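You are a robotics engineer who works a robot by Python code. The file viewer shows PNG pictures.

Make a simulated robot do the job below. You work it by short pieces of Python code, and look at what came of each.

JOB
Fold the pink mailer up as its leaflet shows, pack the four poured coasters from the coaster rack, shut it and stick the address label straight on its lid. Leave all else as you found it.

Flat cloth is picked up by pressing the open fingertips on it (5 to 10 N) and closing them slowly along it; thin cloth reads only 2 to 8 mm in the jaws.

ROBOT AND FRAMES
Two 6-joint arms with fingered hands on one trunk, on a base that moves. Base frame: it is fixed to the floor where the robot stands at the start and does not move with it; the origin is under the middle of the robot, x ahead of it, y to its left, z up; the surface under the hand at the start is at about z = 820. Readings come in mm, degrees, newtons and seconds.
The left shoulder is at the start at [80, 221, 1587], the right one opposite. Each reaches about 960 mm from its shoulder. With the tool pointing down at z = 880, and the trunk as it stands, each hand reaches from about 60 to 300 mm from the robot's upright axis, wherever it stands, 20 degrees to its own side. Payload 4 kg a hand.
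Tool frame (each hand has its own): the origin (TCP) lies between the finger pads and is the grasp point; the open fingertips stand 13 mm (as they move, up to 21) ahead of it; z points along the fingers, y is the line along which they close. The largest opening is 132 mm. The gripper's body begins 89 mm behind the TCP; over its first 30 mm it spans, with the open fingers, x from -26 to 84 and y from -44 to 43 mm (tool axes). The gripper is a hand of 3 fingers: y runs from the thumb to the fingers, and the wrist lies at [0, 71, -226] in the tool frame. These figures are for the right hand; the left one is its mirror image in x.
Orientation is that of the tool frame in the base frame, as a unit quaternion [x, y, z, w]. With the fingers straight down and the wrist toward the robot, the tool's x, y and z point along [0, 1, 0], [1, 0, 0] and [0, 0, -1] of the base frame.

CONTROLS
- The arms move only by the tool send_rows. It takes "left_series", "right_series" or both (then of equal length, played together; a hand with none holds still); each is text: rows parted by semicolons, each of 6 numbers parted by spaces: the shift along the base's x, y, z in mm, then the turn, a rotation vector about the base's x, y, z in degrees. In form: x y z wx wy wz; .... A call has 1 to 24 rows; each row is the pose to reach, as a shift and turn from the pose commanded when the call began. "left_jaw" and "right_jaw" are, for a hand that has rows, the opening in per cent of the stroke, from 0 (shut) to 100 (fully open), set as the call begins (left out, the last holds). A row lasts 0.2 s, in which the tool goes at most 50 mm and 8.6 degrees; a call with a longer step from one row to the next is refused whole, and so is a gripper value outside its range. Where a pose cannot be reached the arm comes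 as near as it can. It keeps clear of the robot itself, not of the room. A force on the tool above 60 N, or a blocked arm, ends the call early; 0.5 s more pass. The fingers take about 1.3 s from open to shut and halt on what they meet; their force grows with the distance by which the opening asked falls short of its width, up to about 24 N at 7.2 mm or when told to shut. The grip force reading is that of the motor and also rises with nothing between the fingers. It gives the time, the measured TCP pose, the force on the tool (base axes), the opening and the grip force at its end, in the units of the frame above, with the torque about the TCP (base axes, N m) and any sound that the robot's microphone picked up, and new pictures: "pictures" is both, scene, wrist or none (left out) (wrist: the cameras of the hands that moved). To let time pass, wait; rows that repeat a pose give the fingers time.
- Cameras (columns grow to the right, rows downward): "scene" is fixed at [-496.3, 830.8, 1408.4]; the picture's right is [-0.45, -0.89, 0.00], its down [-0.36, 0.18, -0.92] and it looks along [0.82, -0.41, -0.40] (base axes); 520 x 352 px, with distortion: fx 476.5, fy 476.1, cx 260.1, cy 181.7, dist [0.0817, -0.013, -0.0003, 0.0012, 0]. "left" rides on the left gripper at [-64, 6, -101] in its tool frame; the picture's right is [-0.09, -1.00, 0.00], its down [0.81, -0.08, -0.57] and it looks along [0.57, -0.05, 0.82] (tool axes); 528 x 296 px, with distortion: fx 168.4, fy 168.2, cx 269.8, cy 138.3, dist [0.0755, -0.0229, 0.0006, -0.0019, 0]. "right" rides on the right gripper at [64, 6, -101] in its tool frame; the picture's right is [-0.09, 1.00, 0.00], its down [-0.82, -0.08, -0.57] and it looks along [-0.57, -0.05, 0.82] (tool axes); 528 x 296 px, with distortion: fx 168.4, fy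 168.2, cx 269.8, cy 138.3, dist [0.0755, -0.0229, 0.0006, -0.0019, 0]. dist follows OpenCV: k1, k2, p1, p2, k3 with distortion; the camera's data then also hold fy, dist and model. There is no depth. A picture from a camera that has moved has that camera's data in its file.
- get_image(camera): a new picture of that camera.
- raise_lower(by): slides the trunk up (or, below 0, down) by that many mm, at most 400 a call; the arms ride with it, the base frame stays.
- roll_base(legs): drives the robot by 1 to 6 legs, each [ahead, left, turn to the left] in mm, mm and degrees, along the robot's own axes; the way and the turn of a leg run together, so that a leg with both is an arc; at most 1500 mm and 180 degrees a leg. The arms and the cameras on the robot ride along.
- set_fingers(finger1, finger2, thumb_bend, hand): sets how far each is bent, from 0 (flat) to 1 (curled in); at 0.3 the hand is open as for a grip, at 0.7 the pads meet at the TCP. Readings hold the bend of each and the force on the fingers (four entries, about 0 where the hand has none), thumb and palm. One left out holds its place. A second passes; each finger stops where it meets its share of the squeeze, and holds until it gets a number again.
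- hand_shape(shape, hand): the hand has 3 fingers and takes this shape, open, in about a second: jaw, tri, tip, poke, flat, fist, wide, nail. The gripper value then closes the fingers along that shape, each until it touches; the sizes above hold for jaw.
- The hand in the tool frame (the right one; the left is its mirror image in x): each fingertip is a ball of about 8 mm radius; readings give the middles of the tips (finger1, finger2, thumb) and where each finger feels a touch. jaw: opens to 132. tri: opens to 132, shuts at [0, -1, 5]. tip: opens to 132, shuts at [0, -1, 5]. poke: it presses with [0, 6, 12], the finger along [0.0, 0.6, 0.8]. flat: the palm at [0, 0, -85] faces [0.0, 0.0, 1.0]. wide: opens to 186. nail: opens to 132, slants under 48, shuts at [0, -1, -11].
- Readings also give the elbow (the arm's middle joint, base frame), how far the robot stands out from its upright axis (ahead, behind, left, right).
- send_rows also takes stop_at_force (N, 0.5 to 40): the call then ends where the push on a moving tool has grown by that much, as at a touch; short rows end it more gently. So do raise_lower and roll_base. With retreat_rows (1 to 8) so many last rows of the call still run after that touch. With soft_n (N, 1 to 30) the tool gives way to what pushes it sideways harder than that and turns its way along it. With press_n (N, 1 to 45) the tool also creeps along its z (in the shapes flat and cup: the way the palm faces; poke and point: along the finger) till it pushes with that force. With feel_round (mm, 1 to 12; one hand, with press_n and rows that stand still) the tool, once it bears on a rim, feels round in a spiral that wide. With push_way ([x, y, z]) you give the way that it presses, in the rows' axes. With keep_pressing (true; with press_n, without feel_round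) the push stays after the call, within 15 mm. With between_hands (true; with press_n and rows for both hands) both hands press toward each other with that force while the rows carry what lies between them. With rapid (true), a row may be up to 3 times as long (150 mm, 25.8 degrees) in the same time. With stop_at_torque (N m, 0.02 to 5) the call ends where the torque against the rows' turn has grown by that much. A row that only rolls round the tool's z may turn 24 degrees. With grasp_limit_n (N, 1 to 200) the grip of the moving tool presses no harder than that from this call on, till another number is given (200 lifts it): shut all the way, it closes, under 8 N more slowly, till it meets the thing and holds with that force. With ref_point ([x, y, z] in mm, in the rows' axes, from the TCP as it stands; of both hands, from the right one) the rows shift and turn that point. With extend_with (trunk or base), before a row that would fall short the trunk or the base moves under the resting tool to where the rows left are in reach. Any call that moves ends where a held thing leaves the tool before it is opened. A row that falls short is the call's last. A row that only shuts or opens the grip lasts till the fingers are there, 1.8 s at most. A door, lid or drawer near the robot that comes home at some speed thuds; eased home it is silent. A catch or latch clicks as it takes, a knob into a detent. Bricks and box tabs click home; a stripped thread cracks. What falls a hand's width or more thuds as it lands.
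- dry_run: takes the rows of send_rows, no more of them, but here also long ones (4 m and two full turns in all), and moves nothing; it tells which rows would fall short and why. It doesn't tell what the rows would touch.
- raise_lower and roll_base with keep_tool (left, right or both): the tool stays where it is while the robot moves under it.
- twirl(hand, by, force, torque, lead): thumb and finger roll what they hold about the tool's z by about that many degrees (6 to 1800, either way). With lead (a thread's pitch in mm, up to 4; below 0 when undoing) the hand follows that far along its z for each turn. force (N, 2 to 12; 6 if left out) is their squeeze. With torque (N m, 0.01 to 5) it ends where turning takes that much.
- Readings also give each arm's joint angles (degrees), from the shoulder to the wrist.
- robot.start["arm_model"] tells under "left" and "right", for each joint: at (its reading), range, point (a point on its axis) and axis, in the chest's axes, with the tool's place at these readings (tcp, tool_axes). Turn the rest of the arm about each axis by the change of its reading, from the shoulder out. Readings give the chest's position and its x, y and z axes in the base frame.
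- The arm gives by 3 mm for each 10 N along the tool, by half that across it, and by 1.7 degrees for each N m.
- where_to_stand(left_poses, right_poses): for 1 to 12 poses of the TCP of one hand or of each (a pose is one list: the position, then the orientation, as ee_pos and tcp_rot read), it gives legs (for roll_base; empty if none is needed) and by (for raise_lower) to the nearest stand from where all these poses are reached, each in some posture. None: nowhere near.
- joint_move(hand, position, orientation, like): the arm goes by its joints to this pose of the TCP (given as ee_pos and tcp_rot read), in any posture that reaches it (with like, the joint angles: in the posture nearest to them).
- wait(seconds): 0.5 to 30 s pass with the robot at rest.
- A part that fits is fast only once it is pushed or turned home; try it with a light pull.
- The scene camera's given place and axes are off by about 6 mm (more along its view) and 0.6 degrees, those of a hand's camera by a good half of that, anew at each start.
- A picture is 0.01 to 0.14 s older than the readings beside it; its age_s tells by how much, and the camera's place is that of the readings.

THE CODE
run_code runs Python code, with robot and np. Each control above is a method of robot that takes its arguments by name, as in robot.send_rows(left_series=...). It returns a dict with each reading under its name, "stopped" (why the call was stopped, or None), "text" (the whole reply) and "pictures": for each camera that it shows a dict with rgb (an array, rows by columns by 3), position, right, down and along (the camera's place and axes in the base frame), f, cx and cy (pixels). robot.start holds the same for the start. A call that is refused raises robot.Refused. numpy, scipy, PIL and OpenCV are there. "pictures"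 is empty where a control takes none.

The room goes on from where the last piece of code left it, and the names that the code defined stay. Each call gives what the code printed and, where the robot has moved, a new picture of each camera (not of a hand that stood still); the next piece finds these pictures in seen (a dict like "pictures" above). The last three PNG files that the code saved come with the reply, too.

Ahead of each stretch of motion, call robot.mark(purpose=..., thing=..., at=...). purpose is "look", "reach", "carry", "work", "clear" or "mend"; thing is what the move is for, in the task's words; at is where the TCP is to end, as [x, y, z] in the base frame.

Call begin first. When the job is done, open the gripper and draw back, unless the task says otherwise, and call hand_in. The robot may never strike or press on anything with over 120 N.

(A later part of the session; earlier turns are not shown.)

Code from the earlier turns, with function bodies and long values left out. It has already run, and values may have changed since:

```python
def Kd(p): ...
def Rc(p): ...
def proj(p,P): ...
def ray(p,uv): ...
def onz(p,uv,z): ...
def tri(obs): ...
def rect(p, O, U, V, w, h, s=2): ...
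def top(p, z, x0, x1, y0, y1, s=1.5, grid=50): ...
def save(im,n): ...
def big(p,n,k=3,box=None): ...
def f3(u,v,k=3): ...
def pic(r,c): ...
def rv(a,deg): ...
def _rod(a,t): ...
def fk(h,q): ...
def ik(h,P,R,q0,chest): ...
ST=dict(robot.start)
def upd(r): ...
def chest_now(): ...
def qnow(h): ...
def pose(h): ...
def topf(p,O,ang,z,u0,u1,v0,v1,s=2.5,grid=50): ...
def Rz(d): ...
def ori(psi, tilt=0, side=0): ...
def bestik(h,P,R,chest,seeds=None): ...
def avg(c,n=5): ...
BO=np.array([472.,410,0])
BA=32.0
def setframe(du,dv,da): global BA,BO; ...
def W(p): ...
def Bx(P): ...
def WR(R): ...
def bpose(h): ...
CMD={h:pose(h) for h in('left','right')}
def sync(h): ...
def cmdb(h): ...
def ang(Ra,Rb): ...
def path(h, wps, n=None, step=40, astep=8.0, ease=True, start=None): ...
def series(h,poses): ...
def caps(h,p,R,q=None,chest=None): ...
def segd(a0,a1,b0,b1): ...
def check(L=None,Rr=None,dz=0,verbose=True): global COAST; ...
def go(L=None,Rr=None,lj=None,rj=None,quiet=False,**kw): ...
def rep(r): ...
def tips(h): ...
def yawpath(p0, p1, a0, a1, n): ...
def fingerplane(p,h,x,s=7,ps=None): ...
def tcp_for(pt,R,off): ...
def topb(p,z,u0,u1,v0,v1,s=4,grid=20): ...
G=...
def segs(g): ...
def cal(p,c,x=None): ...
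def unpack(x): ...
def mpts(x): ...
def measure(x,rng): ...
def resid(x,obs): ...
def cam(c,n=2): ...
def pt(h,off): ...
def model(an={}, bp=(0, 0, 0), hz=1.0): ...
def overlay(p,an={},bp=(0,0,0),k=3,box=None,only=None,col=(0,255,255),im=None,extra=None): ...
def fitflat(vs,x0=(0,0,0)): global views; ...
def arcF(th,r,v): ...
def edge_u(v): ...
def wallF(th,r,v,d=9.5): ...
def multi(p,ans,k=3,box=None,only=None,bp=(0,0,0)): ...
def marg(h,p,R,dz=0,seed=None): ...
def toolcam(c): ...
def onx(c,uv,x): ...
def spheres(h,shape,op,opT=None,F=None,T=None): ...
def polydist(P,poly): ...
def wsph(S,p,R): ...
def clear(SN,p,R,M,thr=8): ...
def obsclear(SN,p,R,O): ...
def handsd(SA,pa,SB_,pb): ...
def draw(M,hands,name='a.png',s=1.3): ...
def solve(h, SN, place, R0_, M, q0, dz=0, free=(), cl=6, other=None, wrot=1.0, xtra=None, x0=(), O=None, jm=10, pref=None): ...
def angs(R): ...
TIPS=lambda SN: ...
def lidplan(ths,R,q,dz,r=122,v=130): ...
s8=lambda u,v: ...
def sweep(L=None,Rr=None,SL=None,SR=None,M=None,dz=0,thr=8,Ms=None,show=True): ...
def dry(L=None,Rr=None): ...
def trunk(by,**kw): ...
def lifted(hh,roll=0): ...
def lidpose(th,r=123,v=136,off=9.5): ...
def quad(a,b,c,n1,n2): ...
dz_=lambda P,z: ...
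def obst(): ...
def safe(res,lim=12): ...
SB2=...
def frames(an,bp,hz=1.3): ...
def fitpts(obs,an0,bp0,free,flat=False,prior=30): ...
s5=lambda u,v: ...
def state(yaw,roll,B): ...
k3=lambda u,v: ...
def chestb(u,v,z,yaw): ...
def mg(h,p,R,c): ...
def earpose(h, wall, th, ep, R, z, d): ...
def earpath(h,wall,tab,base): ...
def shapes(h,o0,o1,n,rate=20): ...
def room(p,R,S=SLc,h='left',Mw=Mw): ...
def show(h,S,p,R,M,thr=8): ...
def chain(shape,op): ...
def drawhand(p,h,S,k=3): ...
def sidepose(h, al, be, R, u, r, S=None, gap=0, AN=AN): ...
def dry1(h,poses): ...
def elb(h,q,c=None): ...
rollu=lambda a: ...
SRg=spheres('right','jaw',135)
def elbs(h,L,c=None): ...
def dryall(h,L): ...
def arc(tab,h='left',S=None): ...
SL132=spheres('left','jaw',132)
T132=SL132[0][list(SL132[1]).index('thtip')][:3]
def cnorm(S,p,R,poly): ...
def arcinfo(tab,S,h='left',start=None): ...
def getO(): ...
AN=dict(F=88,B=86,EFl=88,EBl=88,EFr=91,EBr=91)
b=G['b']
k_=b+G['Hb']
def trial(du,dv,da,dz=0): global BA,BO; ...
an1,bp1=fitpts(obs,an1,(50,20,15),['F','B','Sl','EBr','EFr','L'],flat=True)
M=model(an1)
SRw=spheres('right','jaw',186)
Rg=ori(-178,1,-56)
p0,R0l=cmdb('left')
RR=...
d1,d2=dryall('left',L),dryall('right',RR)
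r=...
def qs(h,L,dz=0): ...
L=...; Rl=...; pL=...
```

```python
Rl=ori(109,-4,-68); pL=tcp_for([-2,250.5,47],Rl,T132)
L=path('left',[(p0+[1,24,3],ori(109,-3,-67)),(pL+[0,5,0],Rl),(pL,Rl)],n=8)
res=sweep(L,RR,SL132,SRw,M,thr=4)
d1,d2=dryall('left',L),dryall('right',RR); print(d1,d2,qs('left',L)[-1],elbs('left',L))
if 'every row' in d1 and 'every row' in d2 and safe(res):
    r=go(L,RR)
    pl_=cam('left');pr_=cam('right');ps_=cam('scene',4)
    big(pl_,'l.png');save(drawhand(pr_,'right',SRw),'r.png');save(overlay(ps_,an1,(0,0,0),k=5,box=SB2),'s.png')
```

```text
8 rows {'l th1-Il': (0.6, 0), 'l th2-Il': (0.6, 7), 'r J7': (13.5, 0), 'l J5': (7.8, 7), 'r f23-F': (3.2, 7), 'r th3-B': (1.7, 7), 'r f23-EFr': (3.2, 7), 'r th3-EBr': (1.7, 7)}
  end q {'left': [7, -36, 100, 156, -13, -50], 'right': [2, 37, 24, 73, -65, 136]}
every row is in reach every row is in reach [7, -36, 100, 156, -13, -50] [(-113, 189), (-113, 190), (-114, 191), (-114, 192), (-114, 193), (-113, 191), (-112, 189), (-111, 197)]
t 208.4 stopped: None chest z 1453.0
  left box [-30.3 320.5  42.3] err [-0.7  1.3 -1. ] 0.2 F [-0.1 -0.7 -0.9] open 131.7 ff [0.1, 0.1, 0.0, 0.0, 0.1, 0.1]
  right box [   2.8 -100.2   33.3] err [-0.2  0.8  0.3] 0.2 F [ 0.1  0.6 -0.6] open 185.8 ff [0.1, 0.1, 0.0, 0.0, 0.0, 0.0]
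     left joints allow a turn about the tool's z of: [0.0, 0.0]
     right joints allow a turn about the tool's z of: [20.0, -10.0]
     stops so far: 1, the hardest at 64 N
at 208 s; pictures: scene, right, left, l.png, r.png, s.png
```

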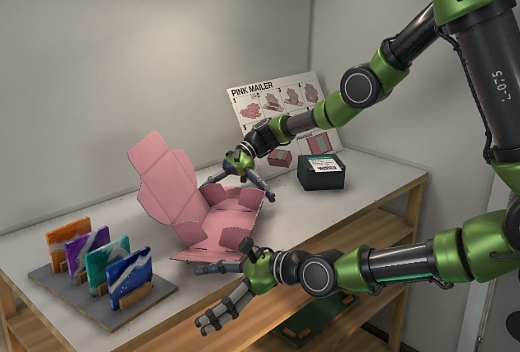

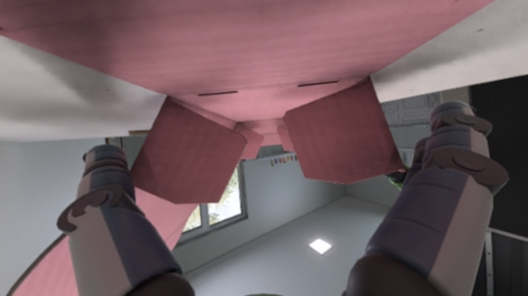

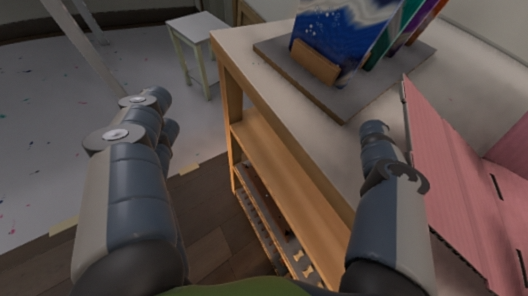

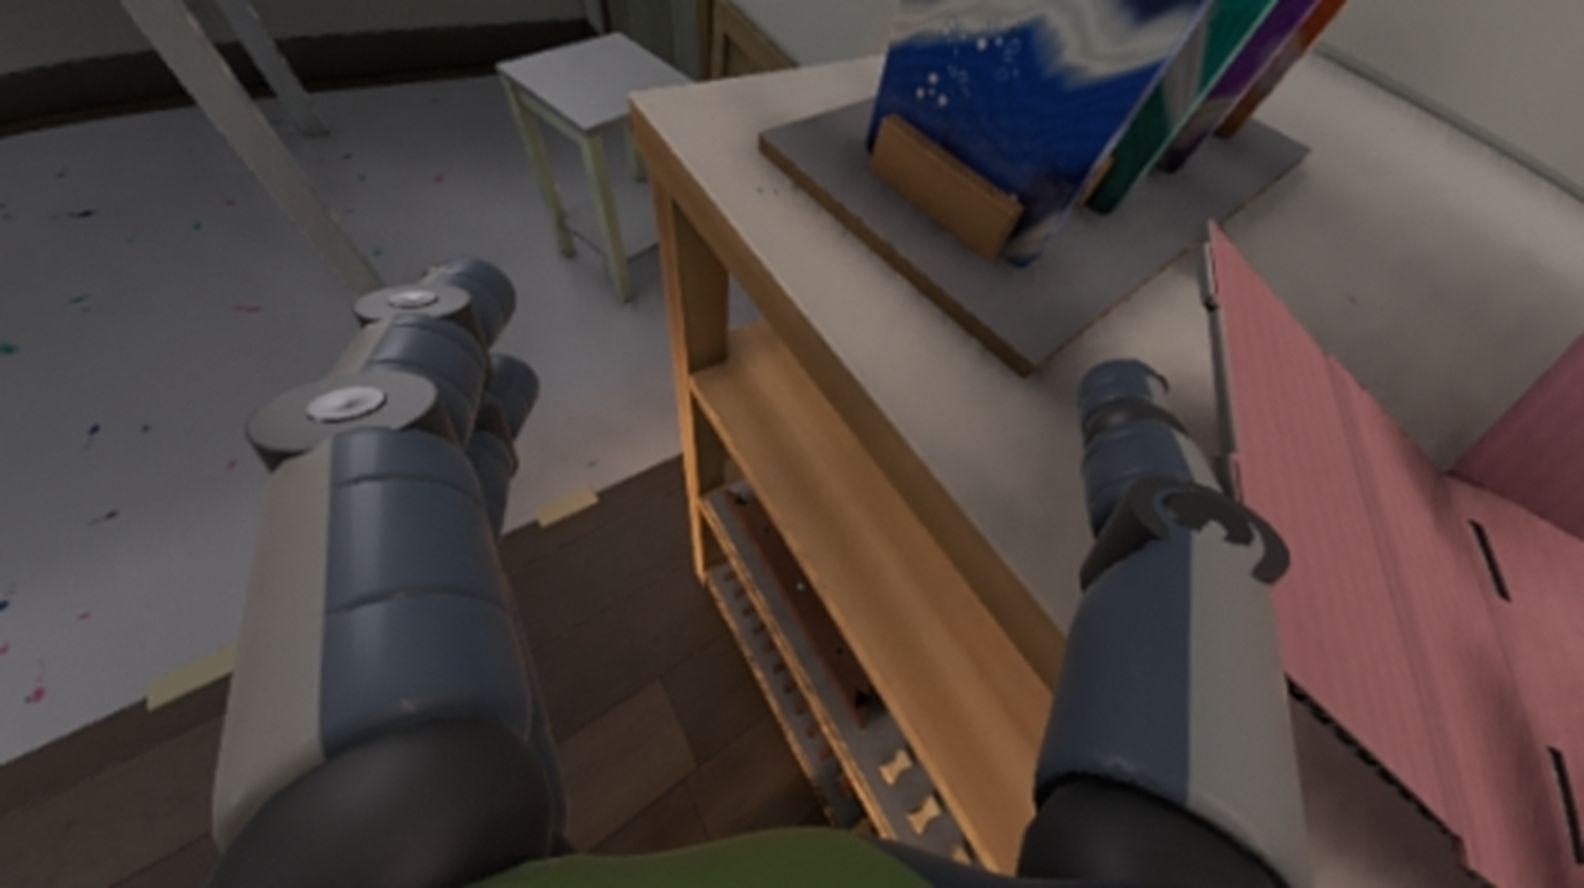

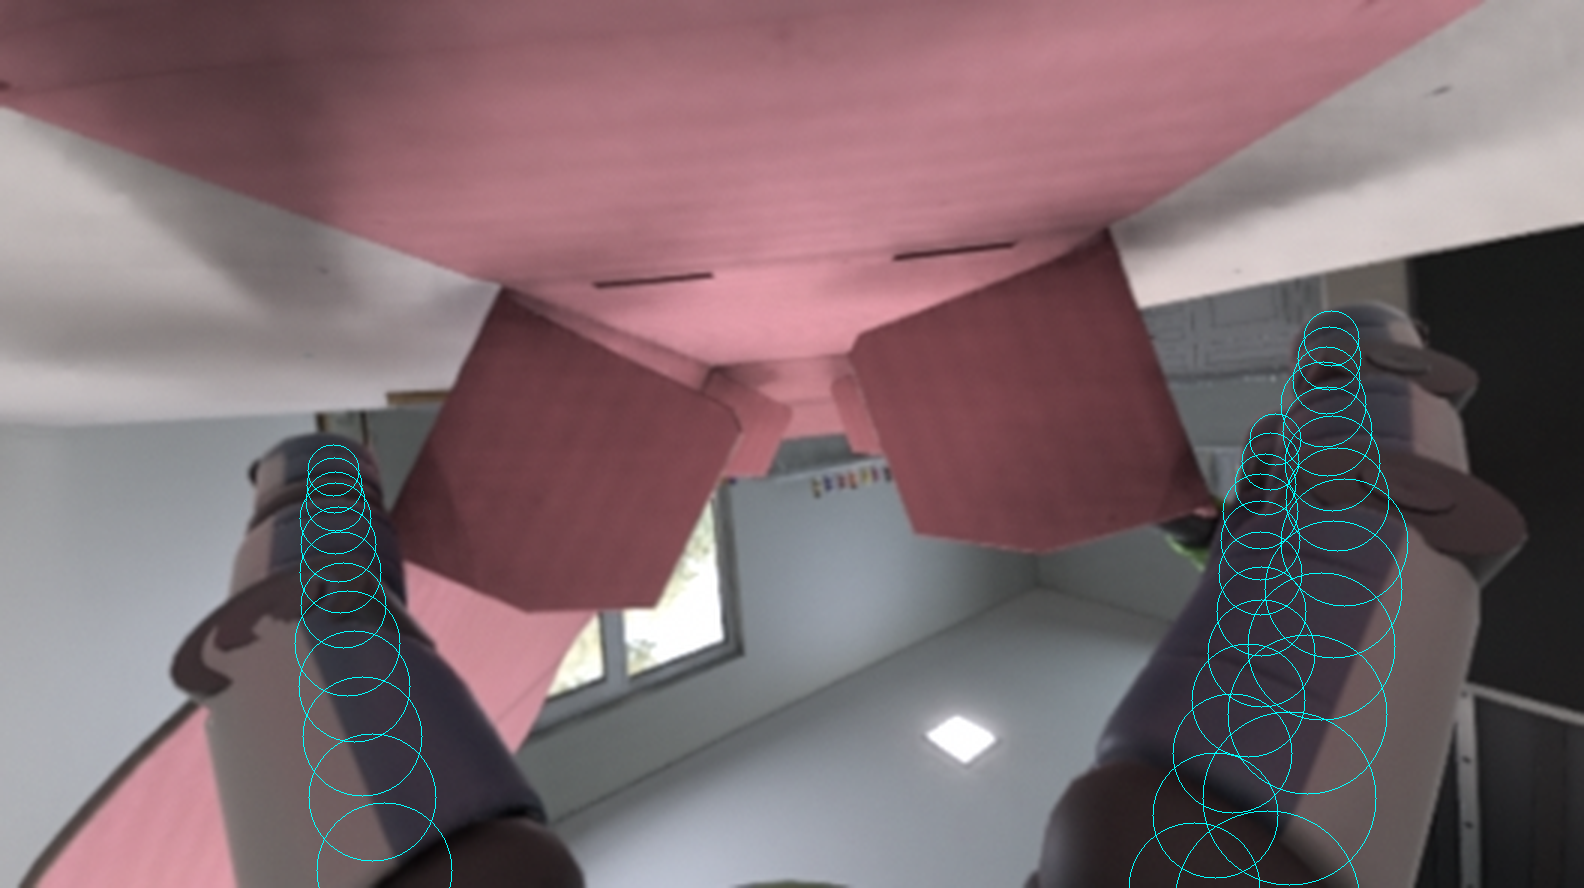

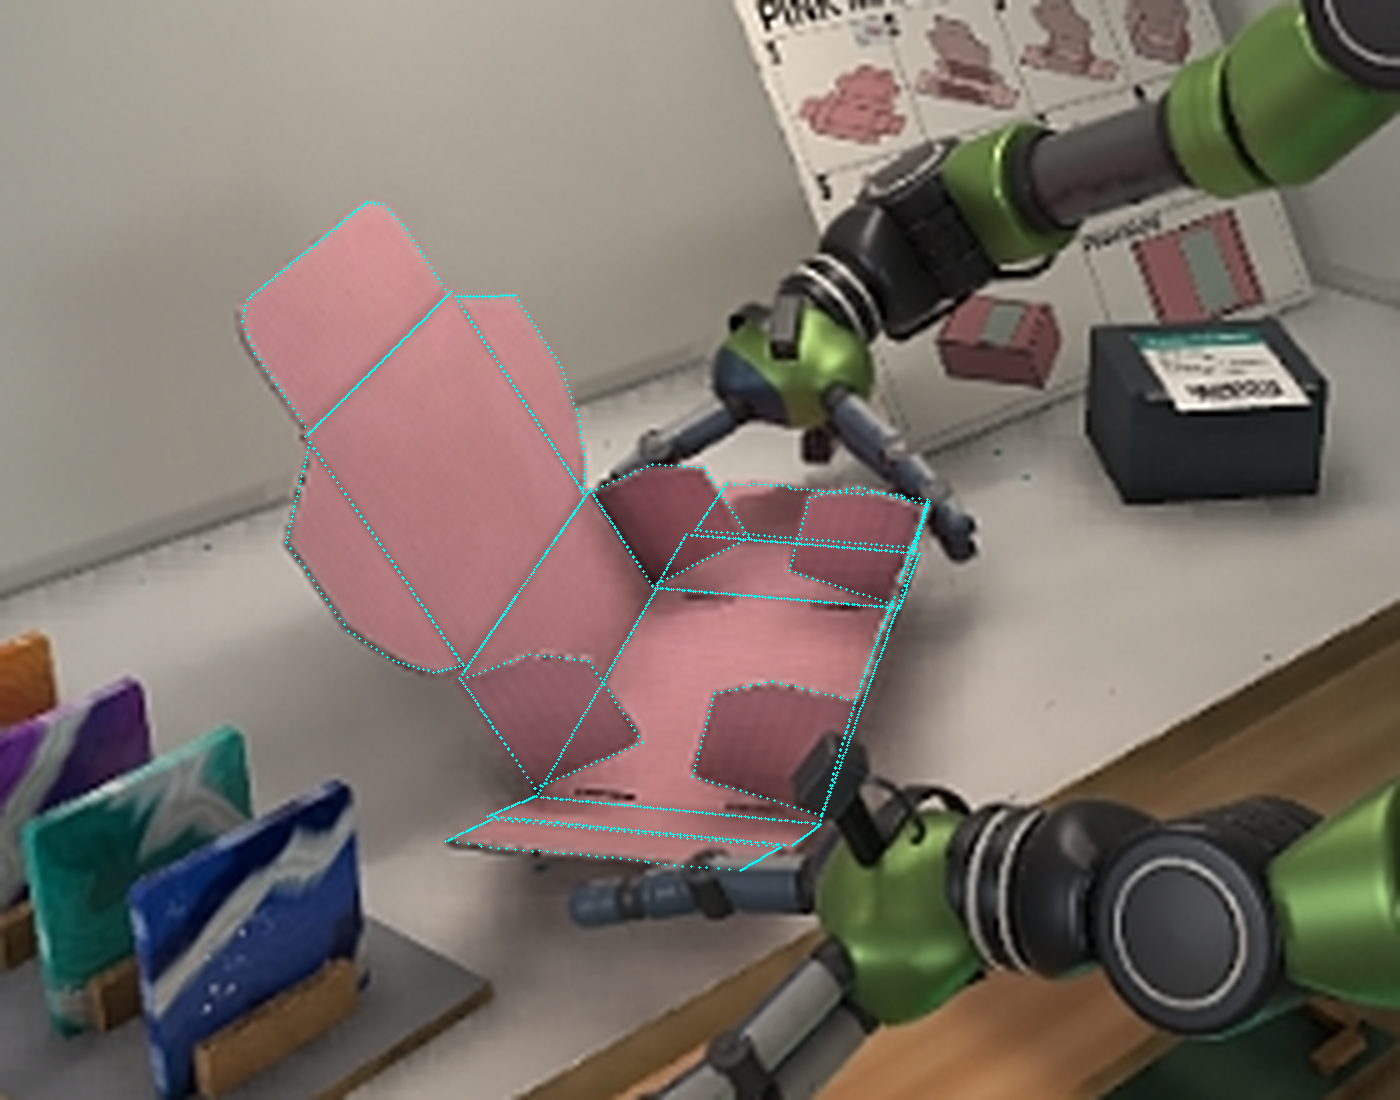

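```python
robot.mark(purpose='work',thing='pink mailer front and back walls',at=W([2,-92,34]).tolist())
r=go([(pL+[0,-1.5,0.5],Rl)]*2,path('right',[(np.array([2,-92,34.]),Rg)],n=2),quiet=True)
r=go(Rr=[cmdb('right')],rj=86)
print(np.round(tips('right'),1), r['right_touch'] if 'right_touch' in r else '')
pl_=cam('left');pr_=cam('right');ps_=cam('scene',4)
big(pl_,'l.png');big(pr_,'r.png');save(overlay(ps_,dict(AN,Sl=24,F=90,B=88),(0,0,0),k=5,box=SB2),'s.png')
```

```text
t 210.5 stopped: None chest z 1454.4
  left box [-30.  319.5  43. ] err [-0.4  1.8 -0.8] 0.3 F [0.3 0.2 0.2] open 131.4 ff [0.0, 0.1, 0.0, 0.0, 0.3, 0.0]
  right box [  2.2 -92.4  34.1] err [ 0.2 -0.4  0.1] 0.4 F [-1.7 -0.5  3. ] open 130.3 ff [0.8, 1.9, 0.0, 0.1, 1.5, 0.1]
     left_mean force: [-0.9, 0.3, 0.01]
     left_touch: [-, -, [-8.4, -65.3, -52.4]]
     right_mean force: [0.86, -0.51, 0.11]
     right_touch: [[8.8, 70.3, 9.4], [-12.2, 71.9, -1.4], [-2.9, -67.9, -1.7]]
     right joints allow a turn about the tool's z of: [20.0, -10.0]
     stops so far: 1, the hardest at 64 N
[[-70.6 -98.3  23.3]
 [-76.8 -86.9  45.5]
 [ 79.  -88.1  31.7]] [[8.8, 70.3, 9.4], [-12.2, 71.9, -1.4], [-2.9, -67.9, -1.7]]
at 211 s; pictures: scene, right, l.png, r.png, s.png
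```

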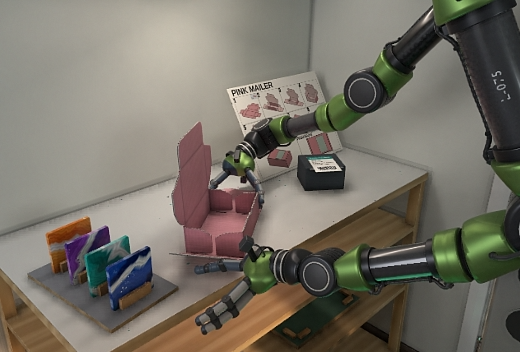

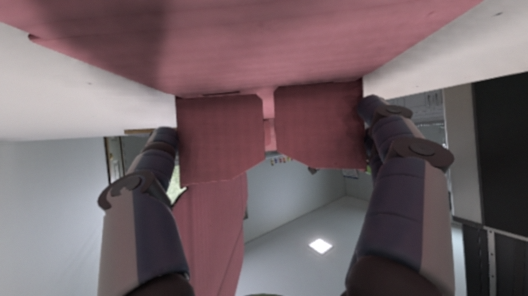

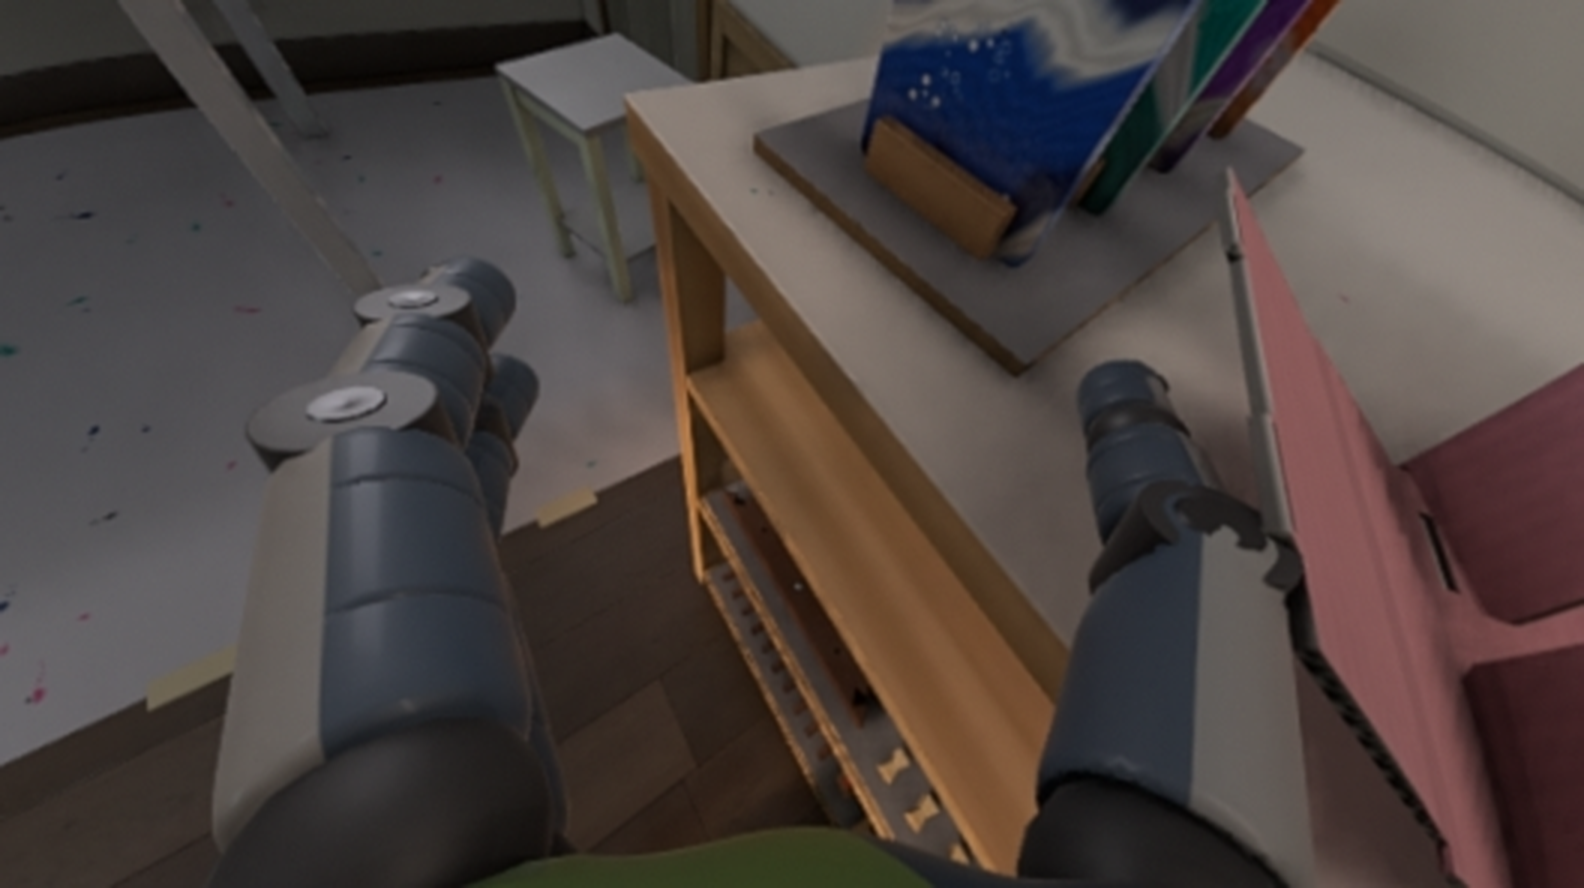

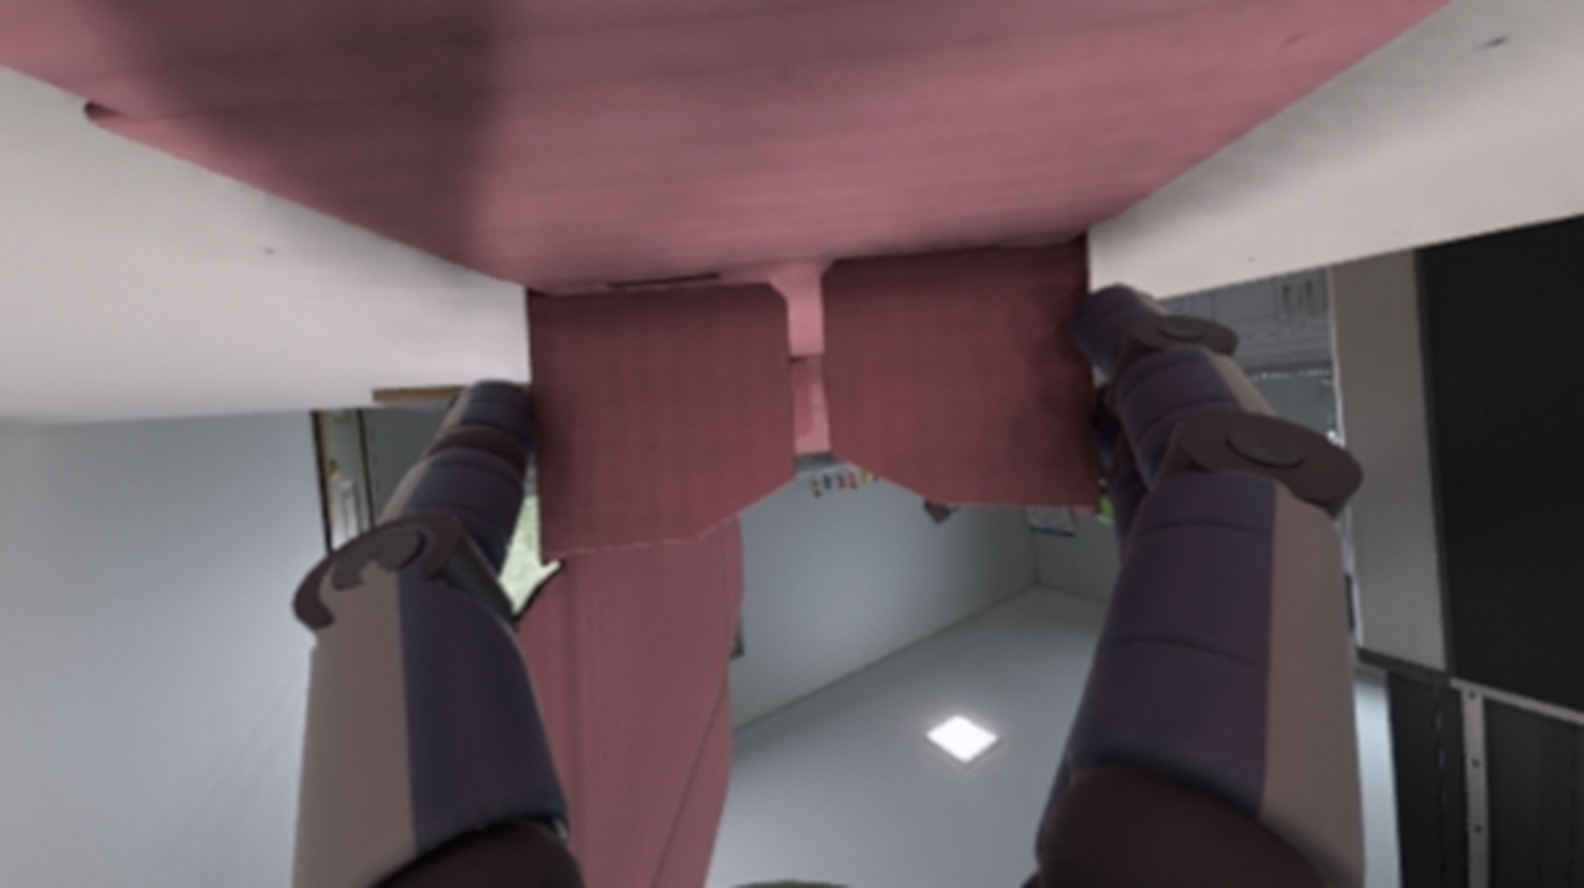

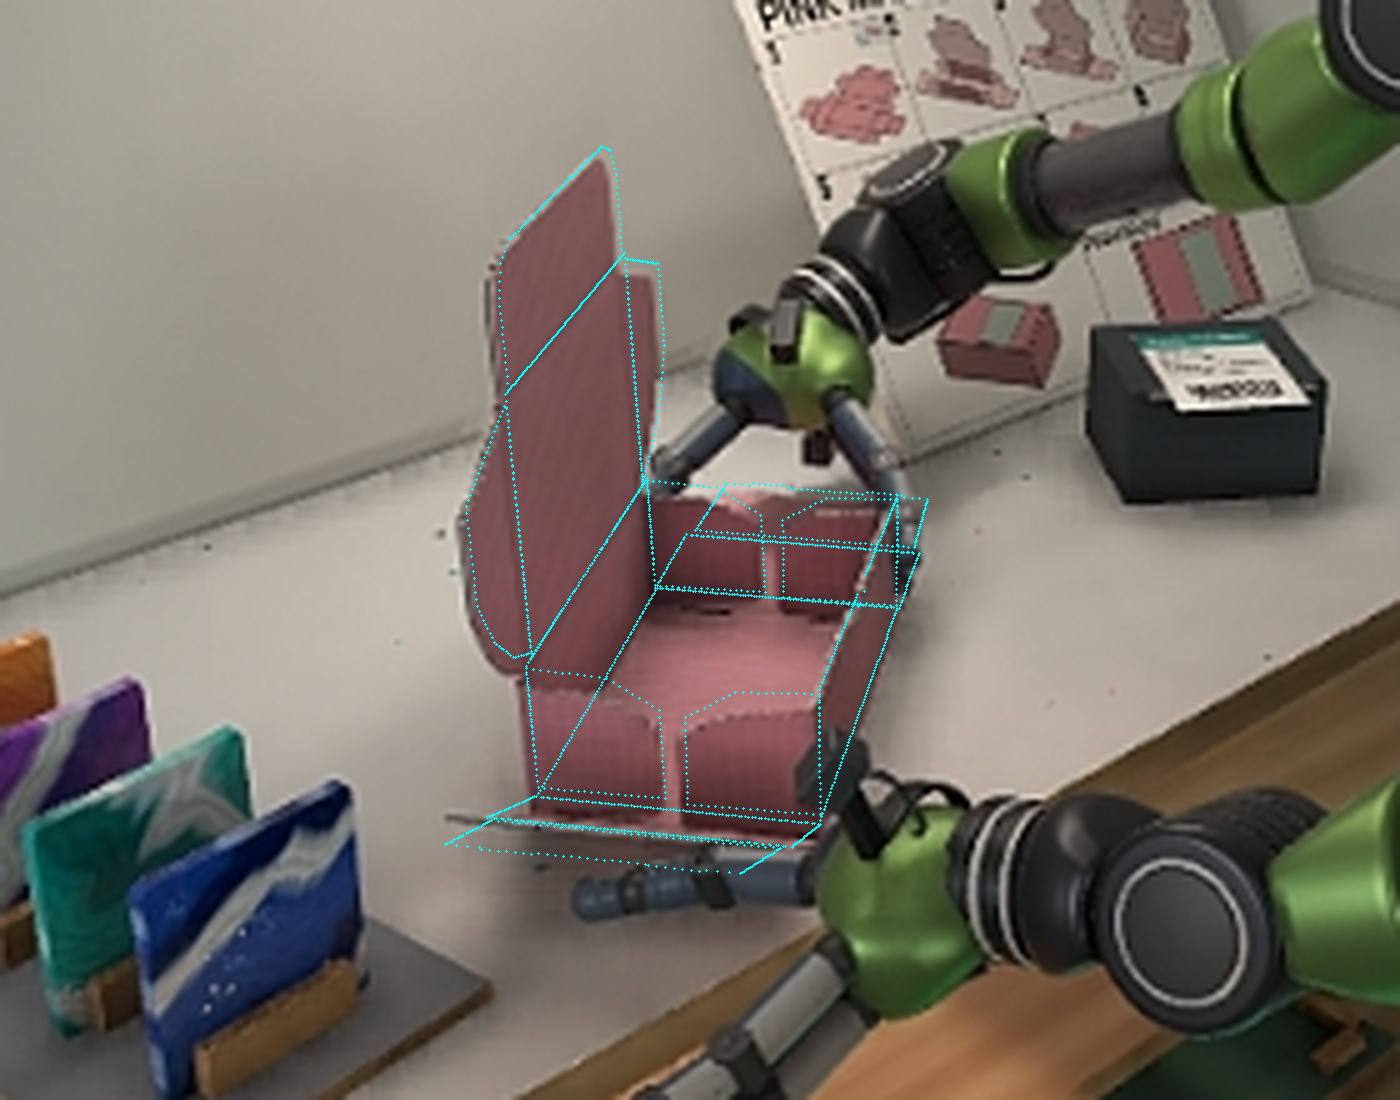

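```python
obs=[(pr_,k3(527,288),'base',b,-106),(pr_,k3(610,286),'base',46,-102),(pr_,k3(718,276),'base',23,-102),(pr_,k3(1090,231),'base',-b,-106),(pr_,k3(86,108),'Sr',67.5,-176.3),
(pr_,k3(543,558),'EBr',132.5,-G['e']),(pr_,k3(795,478),'EBr',b+49,-G['eo']),(pr_,k3(693,540),'EBr',130.3,-143),
(pr_,k3(830,455),'EFr',-b-49,-G['eo']),(pr_,k3(932,500),'EFr',-130.3,-143),(pr_,k3(1097,510),'EFr',-132.5,-G['e']),
(ps_,s5(503,410),'L',G['lid'],G['w']),(ps_,s5(623,272),'L',G['lid'],-G['w']),(ps_,s5(527,675),'L',k_,G['w']),(ps_,s5(645,492),'L',k_,-G['w']),(ps_,s5(446,817),'Il',61,G['so']),
(pl_,k3(1231,168),'Il',61,G['so']),(pl_,k3(1427,514),'base',46,102),(pl_,k3(1455,590),'base',23,102),(pl_,k3(1402,465),'base',b,106)]
an1,bp1=fitpts(obs,dict(AN,Sl=30),(0,10,0,0,0,0),['F','B','Sl','EBr','EFr','L'])
an1,bp1=fitpts(obs,dict(AN,Sl=30),(0,10,0),['F','B','Sl','EBr','EFr','L'],flat=True)
setframe(*bp1); O=getO(); print(BO,BA)
for h in CMD: print(h,np.round(bpose(h)[0],1),angs(bpose(h)[1]),np.round(tips(h),1).tolist())
p,R=bpose('right'); print('touch',np.round(p+np.array(ST['right_touch'])@R.T,1).tolist())
p,R=bpose('left'); print('touch',np.round(p+R@np.array([-8.4,-65.3,-52.4]),1).tolist())
M=model(an1); print(clear(SL132,*bpose('left'),M)); print(ST['right_bend'],ST['right_grip_force'])
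```

```text
bp [-3.  15.2  1.   1.1  0.8  0.2] {'F': 93.1, 'B': 88.1, 'EFl': 88, 'EBl': 88, 'EFr': 93.0, 'EBr': 86.3, 'Sl': 31.1, 'L': 0.2} err [1.5 3.  2.4 1.4 0.4 0.5 0.7 1.9 2.2 2.2 1.6 1.8 2.1 1.4 1.9 1.5 2.6 2.
 1.9 1.3]
bp [-2.9 14.3  0.3] {'F': 94.2, 'B': 86.8, 'EFl': 88, 'EBl': 88, 'EFr': 92.0, 'EBr': 97.2, 'Sl': 32.2, 'L': 2.2} err [1.1 3.8 1.2 3.1 2.  1.9 0.2 3.5 3.4 1.5 1.4 0.6 2.1 0.7 1.7 0.8 1.2 2.5
 3.7 2.4]
[451.23321585 440.47231191   0.        ] 53.671895049342254
left [-25.5 305.4  43. ] [109, -4, -68] [[-40.2, 379.3, 47.1], [-48.5, 374.0, 25.5], [2.1, 234.8, 46.1]]
right [   4.6 -106.7   34.1] [-179, 1, -56] [[-68.2, -112.2, 23.3], [-74.3, -100.8, 45.5], [81.4, -102.8, 31.7]]
touch [[-66.0, -105.5, 22.9], [-67.2, -102.8, 46.4], [72.5, -104.8, 36.1]]
touch [-48.2, 230.7, 74.5]
{('th1', 'Il'): 2.8, ('th2', 'Il'): 6.4}
[0.31, 0.26, 0.33] 7.1
at 211 s; pictures: none, as the robot has not moved
```

```python
def moving(poses,bps):
    # poses given in a frame that moves with the box (bp = du,dv,yaw in the present frame)
    return [(Rz(b_[2])@p+[b_[0],b_[1],0],Rz(b_[2])@R) for (p,R),b_ in zip(poses,bps)]
ch=chest_now(); AN.update(F=92,B=87.5)
TAB1=[(32,0,118,-2,-66,-36,52),(55,0,115,-7,-61,-38,50),(73,0,111,-12,-53,-36,50),(90,0,105,-15,-44,-32,52)]
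A1=arcinfo(TAB1,SL132)
tgt=(np.array([440,405,0])-BO)@Rz(BA); tg=np.array([tgt[0],tgt[1],38-BA]); print(tg)
for d in([0,0,0],[10,0,0],[0,0,-2],[10,10,-2]): trial(*(tg+d))
n=12; s_=np.linspace(0,1,n+1)[1:]; s_=s_*s_*(3-2*s_)*0.6+s_*0.4
bps=[tg*x for x in s_]
pU,RU=sidepose('left',32,0,ori(118,-2,-66),-36,52,S=SL132,gap=2.5)[:2]
Ll=path('left',[(tcp_for([-12,242,36],ori(112,-3,-67),T132),ori(112,-3,-67)),(tcp_for([-30,234,36],ori(116,-2,-66),T132),ori(116,-2,-66)),(pU,RU)],n=n)
print([min(clear(SL132,p,R,M,30).items(),key=lambda x:x[1]) for p,R in Ll])
L=moving(Ll,bps); RR=moving([cmdb('right')]*n,bps)
res=sweep(L,RR,SL132,SRg,{},thr=4); print(elbs('left',L)); print(dryall('left',L),dryall('right',RR))
```

```text
32 0 k 12.75 th [-36. 228.  49.] ('th2', array([ 0.  , -0.53,  0.85])) {} {}
55 0 k 9.25 th [-38. 195.  93.] ('th2', array([ 0.16, -0.81,  0.56])) {} {}
73 0 k 3.0 th [-36. 157. 117.] ('th2', array([-0.  , -0.96,  0.29])) {} {}
90 0 k -0.5 th [-32. 117. 128.] ('thtip', array([-0., -1., -0.])) {} {}
[-35.23248674 -11.9641936  -15.67189505]
-35.23248673953229 -11.964193597501197 38 0 [(29, -115, 185), (26, -132, 196), (27, -128, 199), (25, -102, 196), (27, -75, 221), (33, -36, 211), (38, -6, 215), (42, 10, 215), (44, 20, 216), (43, 24, 219), (42, 25, 221), (37, 60, 221)] R 10 0.0 [ 152. -229. -369.] {'disp': 37} edge [-239. -150. -112.  -61.]
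-25.23248673953229 -11.964193597501197 38 0 [(30, -107, 182), (27, -124, 191), (28, -119, 195), (26, -93, 194), (28, -66, 217), (34, -27, 210), (39, 2, 214), (43, 19, 215), (45, 29, 216), (44, 33, 219), (43, 34, 220), (39, 68, 220)] R 10 0.0 [ 162. -229. -366.] {'disp': 39} edge [-248. -159. -121.  -70.]
-35.23248673953229 -11.964193597501197 36 0 [(30, -104, 170), (27, -122, 179), (28, -119, 186), (26, -93, 189), (28, -68, 214), (34, -29, 209), (39, 1, 214), (43, 17, 215), (45, 27, 216), (44, 30, 218), (43, 31, 220), (38, 65, 220)] R 8 0.0 [ 141. -228. -371.] {'disp': 36} edge [-228. -148. -114.  -69.]
-25.23248673953229 -1.9641935975011968 36 0 [(31, -93, 156), (28, -111, 161), (29, -109, 170), (26, -83, 179), (28, -62, 206), (34, -22, 204), (39, 7, 211), (44, 23, 213), (46, 33, 215), (45, 36, 217), (44, 36, 218), (37, 69, 220)] R 7 0.0 [ 146. -226. -370.] {'disp': 38} edge [-230. -151. -117.  -72.]
[(('th1', 'Il'), 2.9), (('th1', 'Il'), 5.5), (('th1', 'Il'), 8.5), (('f2tip', 'table'), 9.3), (('f2tip', 'table'), 9.3), (('f2tip', 'table'), 9.8), (('f2tip', 'table'), 10.3), (('f2tip', 'table'), 10.9), (('f2tip', 'table'), 11.4), (('th2', 'Il'), 9.0), (('th2', 'Il'), 5.5), (('th2', 'Il'), 2.8)]
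12 rows {'l J5': (2.5, 0), 'r J7': (14.4, 11)}
  end q {'left': [11, -37, 102, 113, -17, -12], 'right': [6, 10, 68, 67, -60, 158]}
[(-112, 201), (-112, 198), (-111, 193), (-109, 186), (-109, 183), (-108, 181), (-108, 180), (-108, 179), (-108, 178), (-109, 178), (-111, 179), (-113, 182)]
left hand would fall short: row 7, 8, 9, 10, 11, 12 (row 7: the arm would meet the robot's body; short by 5.0 mm and 2.0 degrees; the last pose is in reach with the trunk moved by 50.0 mm; with extend every row is in reach
at 211 s; pictures: scene
```

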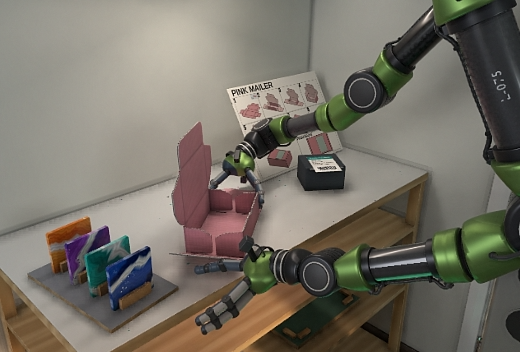

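```python
tgt=(np.array([441,401,0])-BO)@Rz(BA); tg=np.array([tgt[0],tgt[1],40-BA]); print(tg); trial(*tg)
bps=[tg*x for x in s_]
pU,RU=sidepose('left',32,0,ori(117,-2,-66),-36,52,S=SL132,gap=2.5)[:2]
Ll=path('left',[(tcp_for([-12,242,36],ori(112,-3,-67),T132),ori(112,-3,-67)),(tcp_for([-30,234,36],ori(116,-2,-66),T132),ori(116,-2,-66)),(pU,RU)],n=n)
L=moving(Ll,bps); RR=moving([cmdb('right')]*n,bps)
res=sweep(L,RR,SL132,SRg,{},thr=4); print(elbs('left',L),qs('left',L)); d1,d2=dryall('left',L),dryall('right',RR); print(d1,d2)
if 'every row' in d1 and 'every row' in d2 and safe(res):
    robot.mark(purpose='mend',thing='pink mailer',at=W(RR[-1][0]).tolist())
    r=go(L,RR); setframe(*tg); O=getO()
    p,R=bpose('right'); print(ST['right_touch'])
    pl_=cam('left');pr_=cam('right');ps_=cam('scene',4)
    big(pl_,'l.png');big(pr_,'r.png');save(overlay(ps_,dict(AN,Sl=32),(0,0,0),k=5,box=SB2),'s.png')
```

```text
[-37.86262946 -15.13946512 -13.67189505]
-37.862629459561 -15.139465124832366 40 0 [(13, -125, 214), (25, -139, 227), (26, -136, 224), (24, -112, 211), (27, -81, 231), (32, -45, 216), (37, -14, 218), (41, 2, 217), (43, 11, 218), (42, 17, 221), (41, 18, 223), (36, 54, 222)] R 11 0.0 [ 162. -231. -366.] {'disp': 37} edge [-251. -152. -109.  -53.]
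12 rows {'l J5': (0.5, 0), 'l singular': (12.0, 11)}
  end q {'left': [5, -38, 103, 132, -12, -28], 'right': [7, 12, 65, 67, -62, 156]}
[(-112, 202), (-113, 201), (-113, 198), (-113, 194), (-113, 194), (-114, 194), (-115, 195), (-116, 197), (-117, 199), (-119, 199), (-121, 199), (-124, 202)] [[5, -36, 99, 163, -13, -57], [5, -36, 99, 162, -13, -55], [6, -36, 99, 156, -13, -51], [8, -36, 99, 149, -14, -44], [8, -36, 99, 146, -14, -41], [7, -36, 99, 144, -14, -39], [7, -36, 99, 141, -13, -37], [7, -37, 100, 140, -13, -35], [6, -37, 100, 139, -13, -35], [6, -37, 101, 135, -13, -31], [6, -37, 102, 132, -13, -28], [5, -38, 103, 132, -12, -28]]
every row is in reach every row is in reach
t 213.7 stopped: None chest z 1454.2
  left box [-39.1 288.4  46.3] err [0.2 1.3 0.1] 0.6 F [ 0.1  0.4 -0.2] open 131.4 ff [0.0, 0.0, 0.0, 0.1, 0.3, 0.0]
  right box [ -57.  -118.3   35.4] err [1.7 1.2 1.4] 0.4 F [ 0.9 -1.1 -0.2] open 127.2 ff [0.1, 1.1, 0.0, 0.0, 1.6, 0.1]
     left_touch: [-, -, [-6.7, -72.7, -27.0]]
     right_touch: [-, [-11.9, 66.0, 2.2], [-1.0, -68.3, 4.9]]
     left joints allow a turn about the tool's z of: [0.0, 0.0]
     right joints allow a turn about the tool's z of: [10.0, -70.0]
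     stops so far: 1, the hardest at 64 N
[None, [-11.9, 66.0, 2.2], [-1.0, -68.3, 4.9]]
at 214 s; pictures: scene, right, left, l.png, r.png, s.png
```

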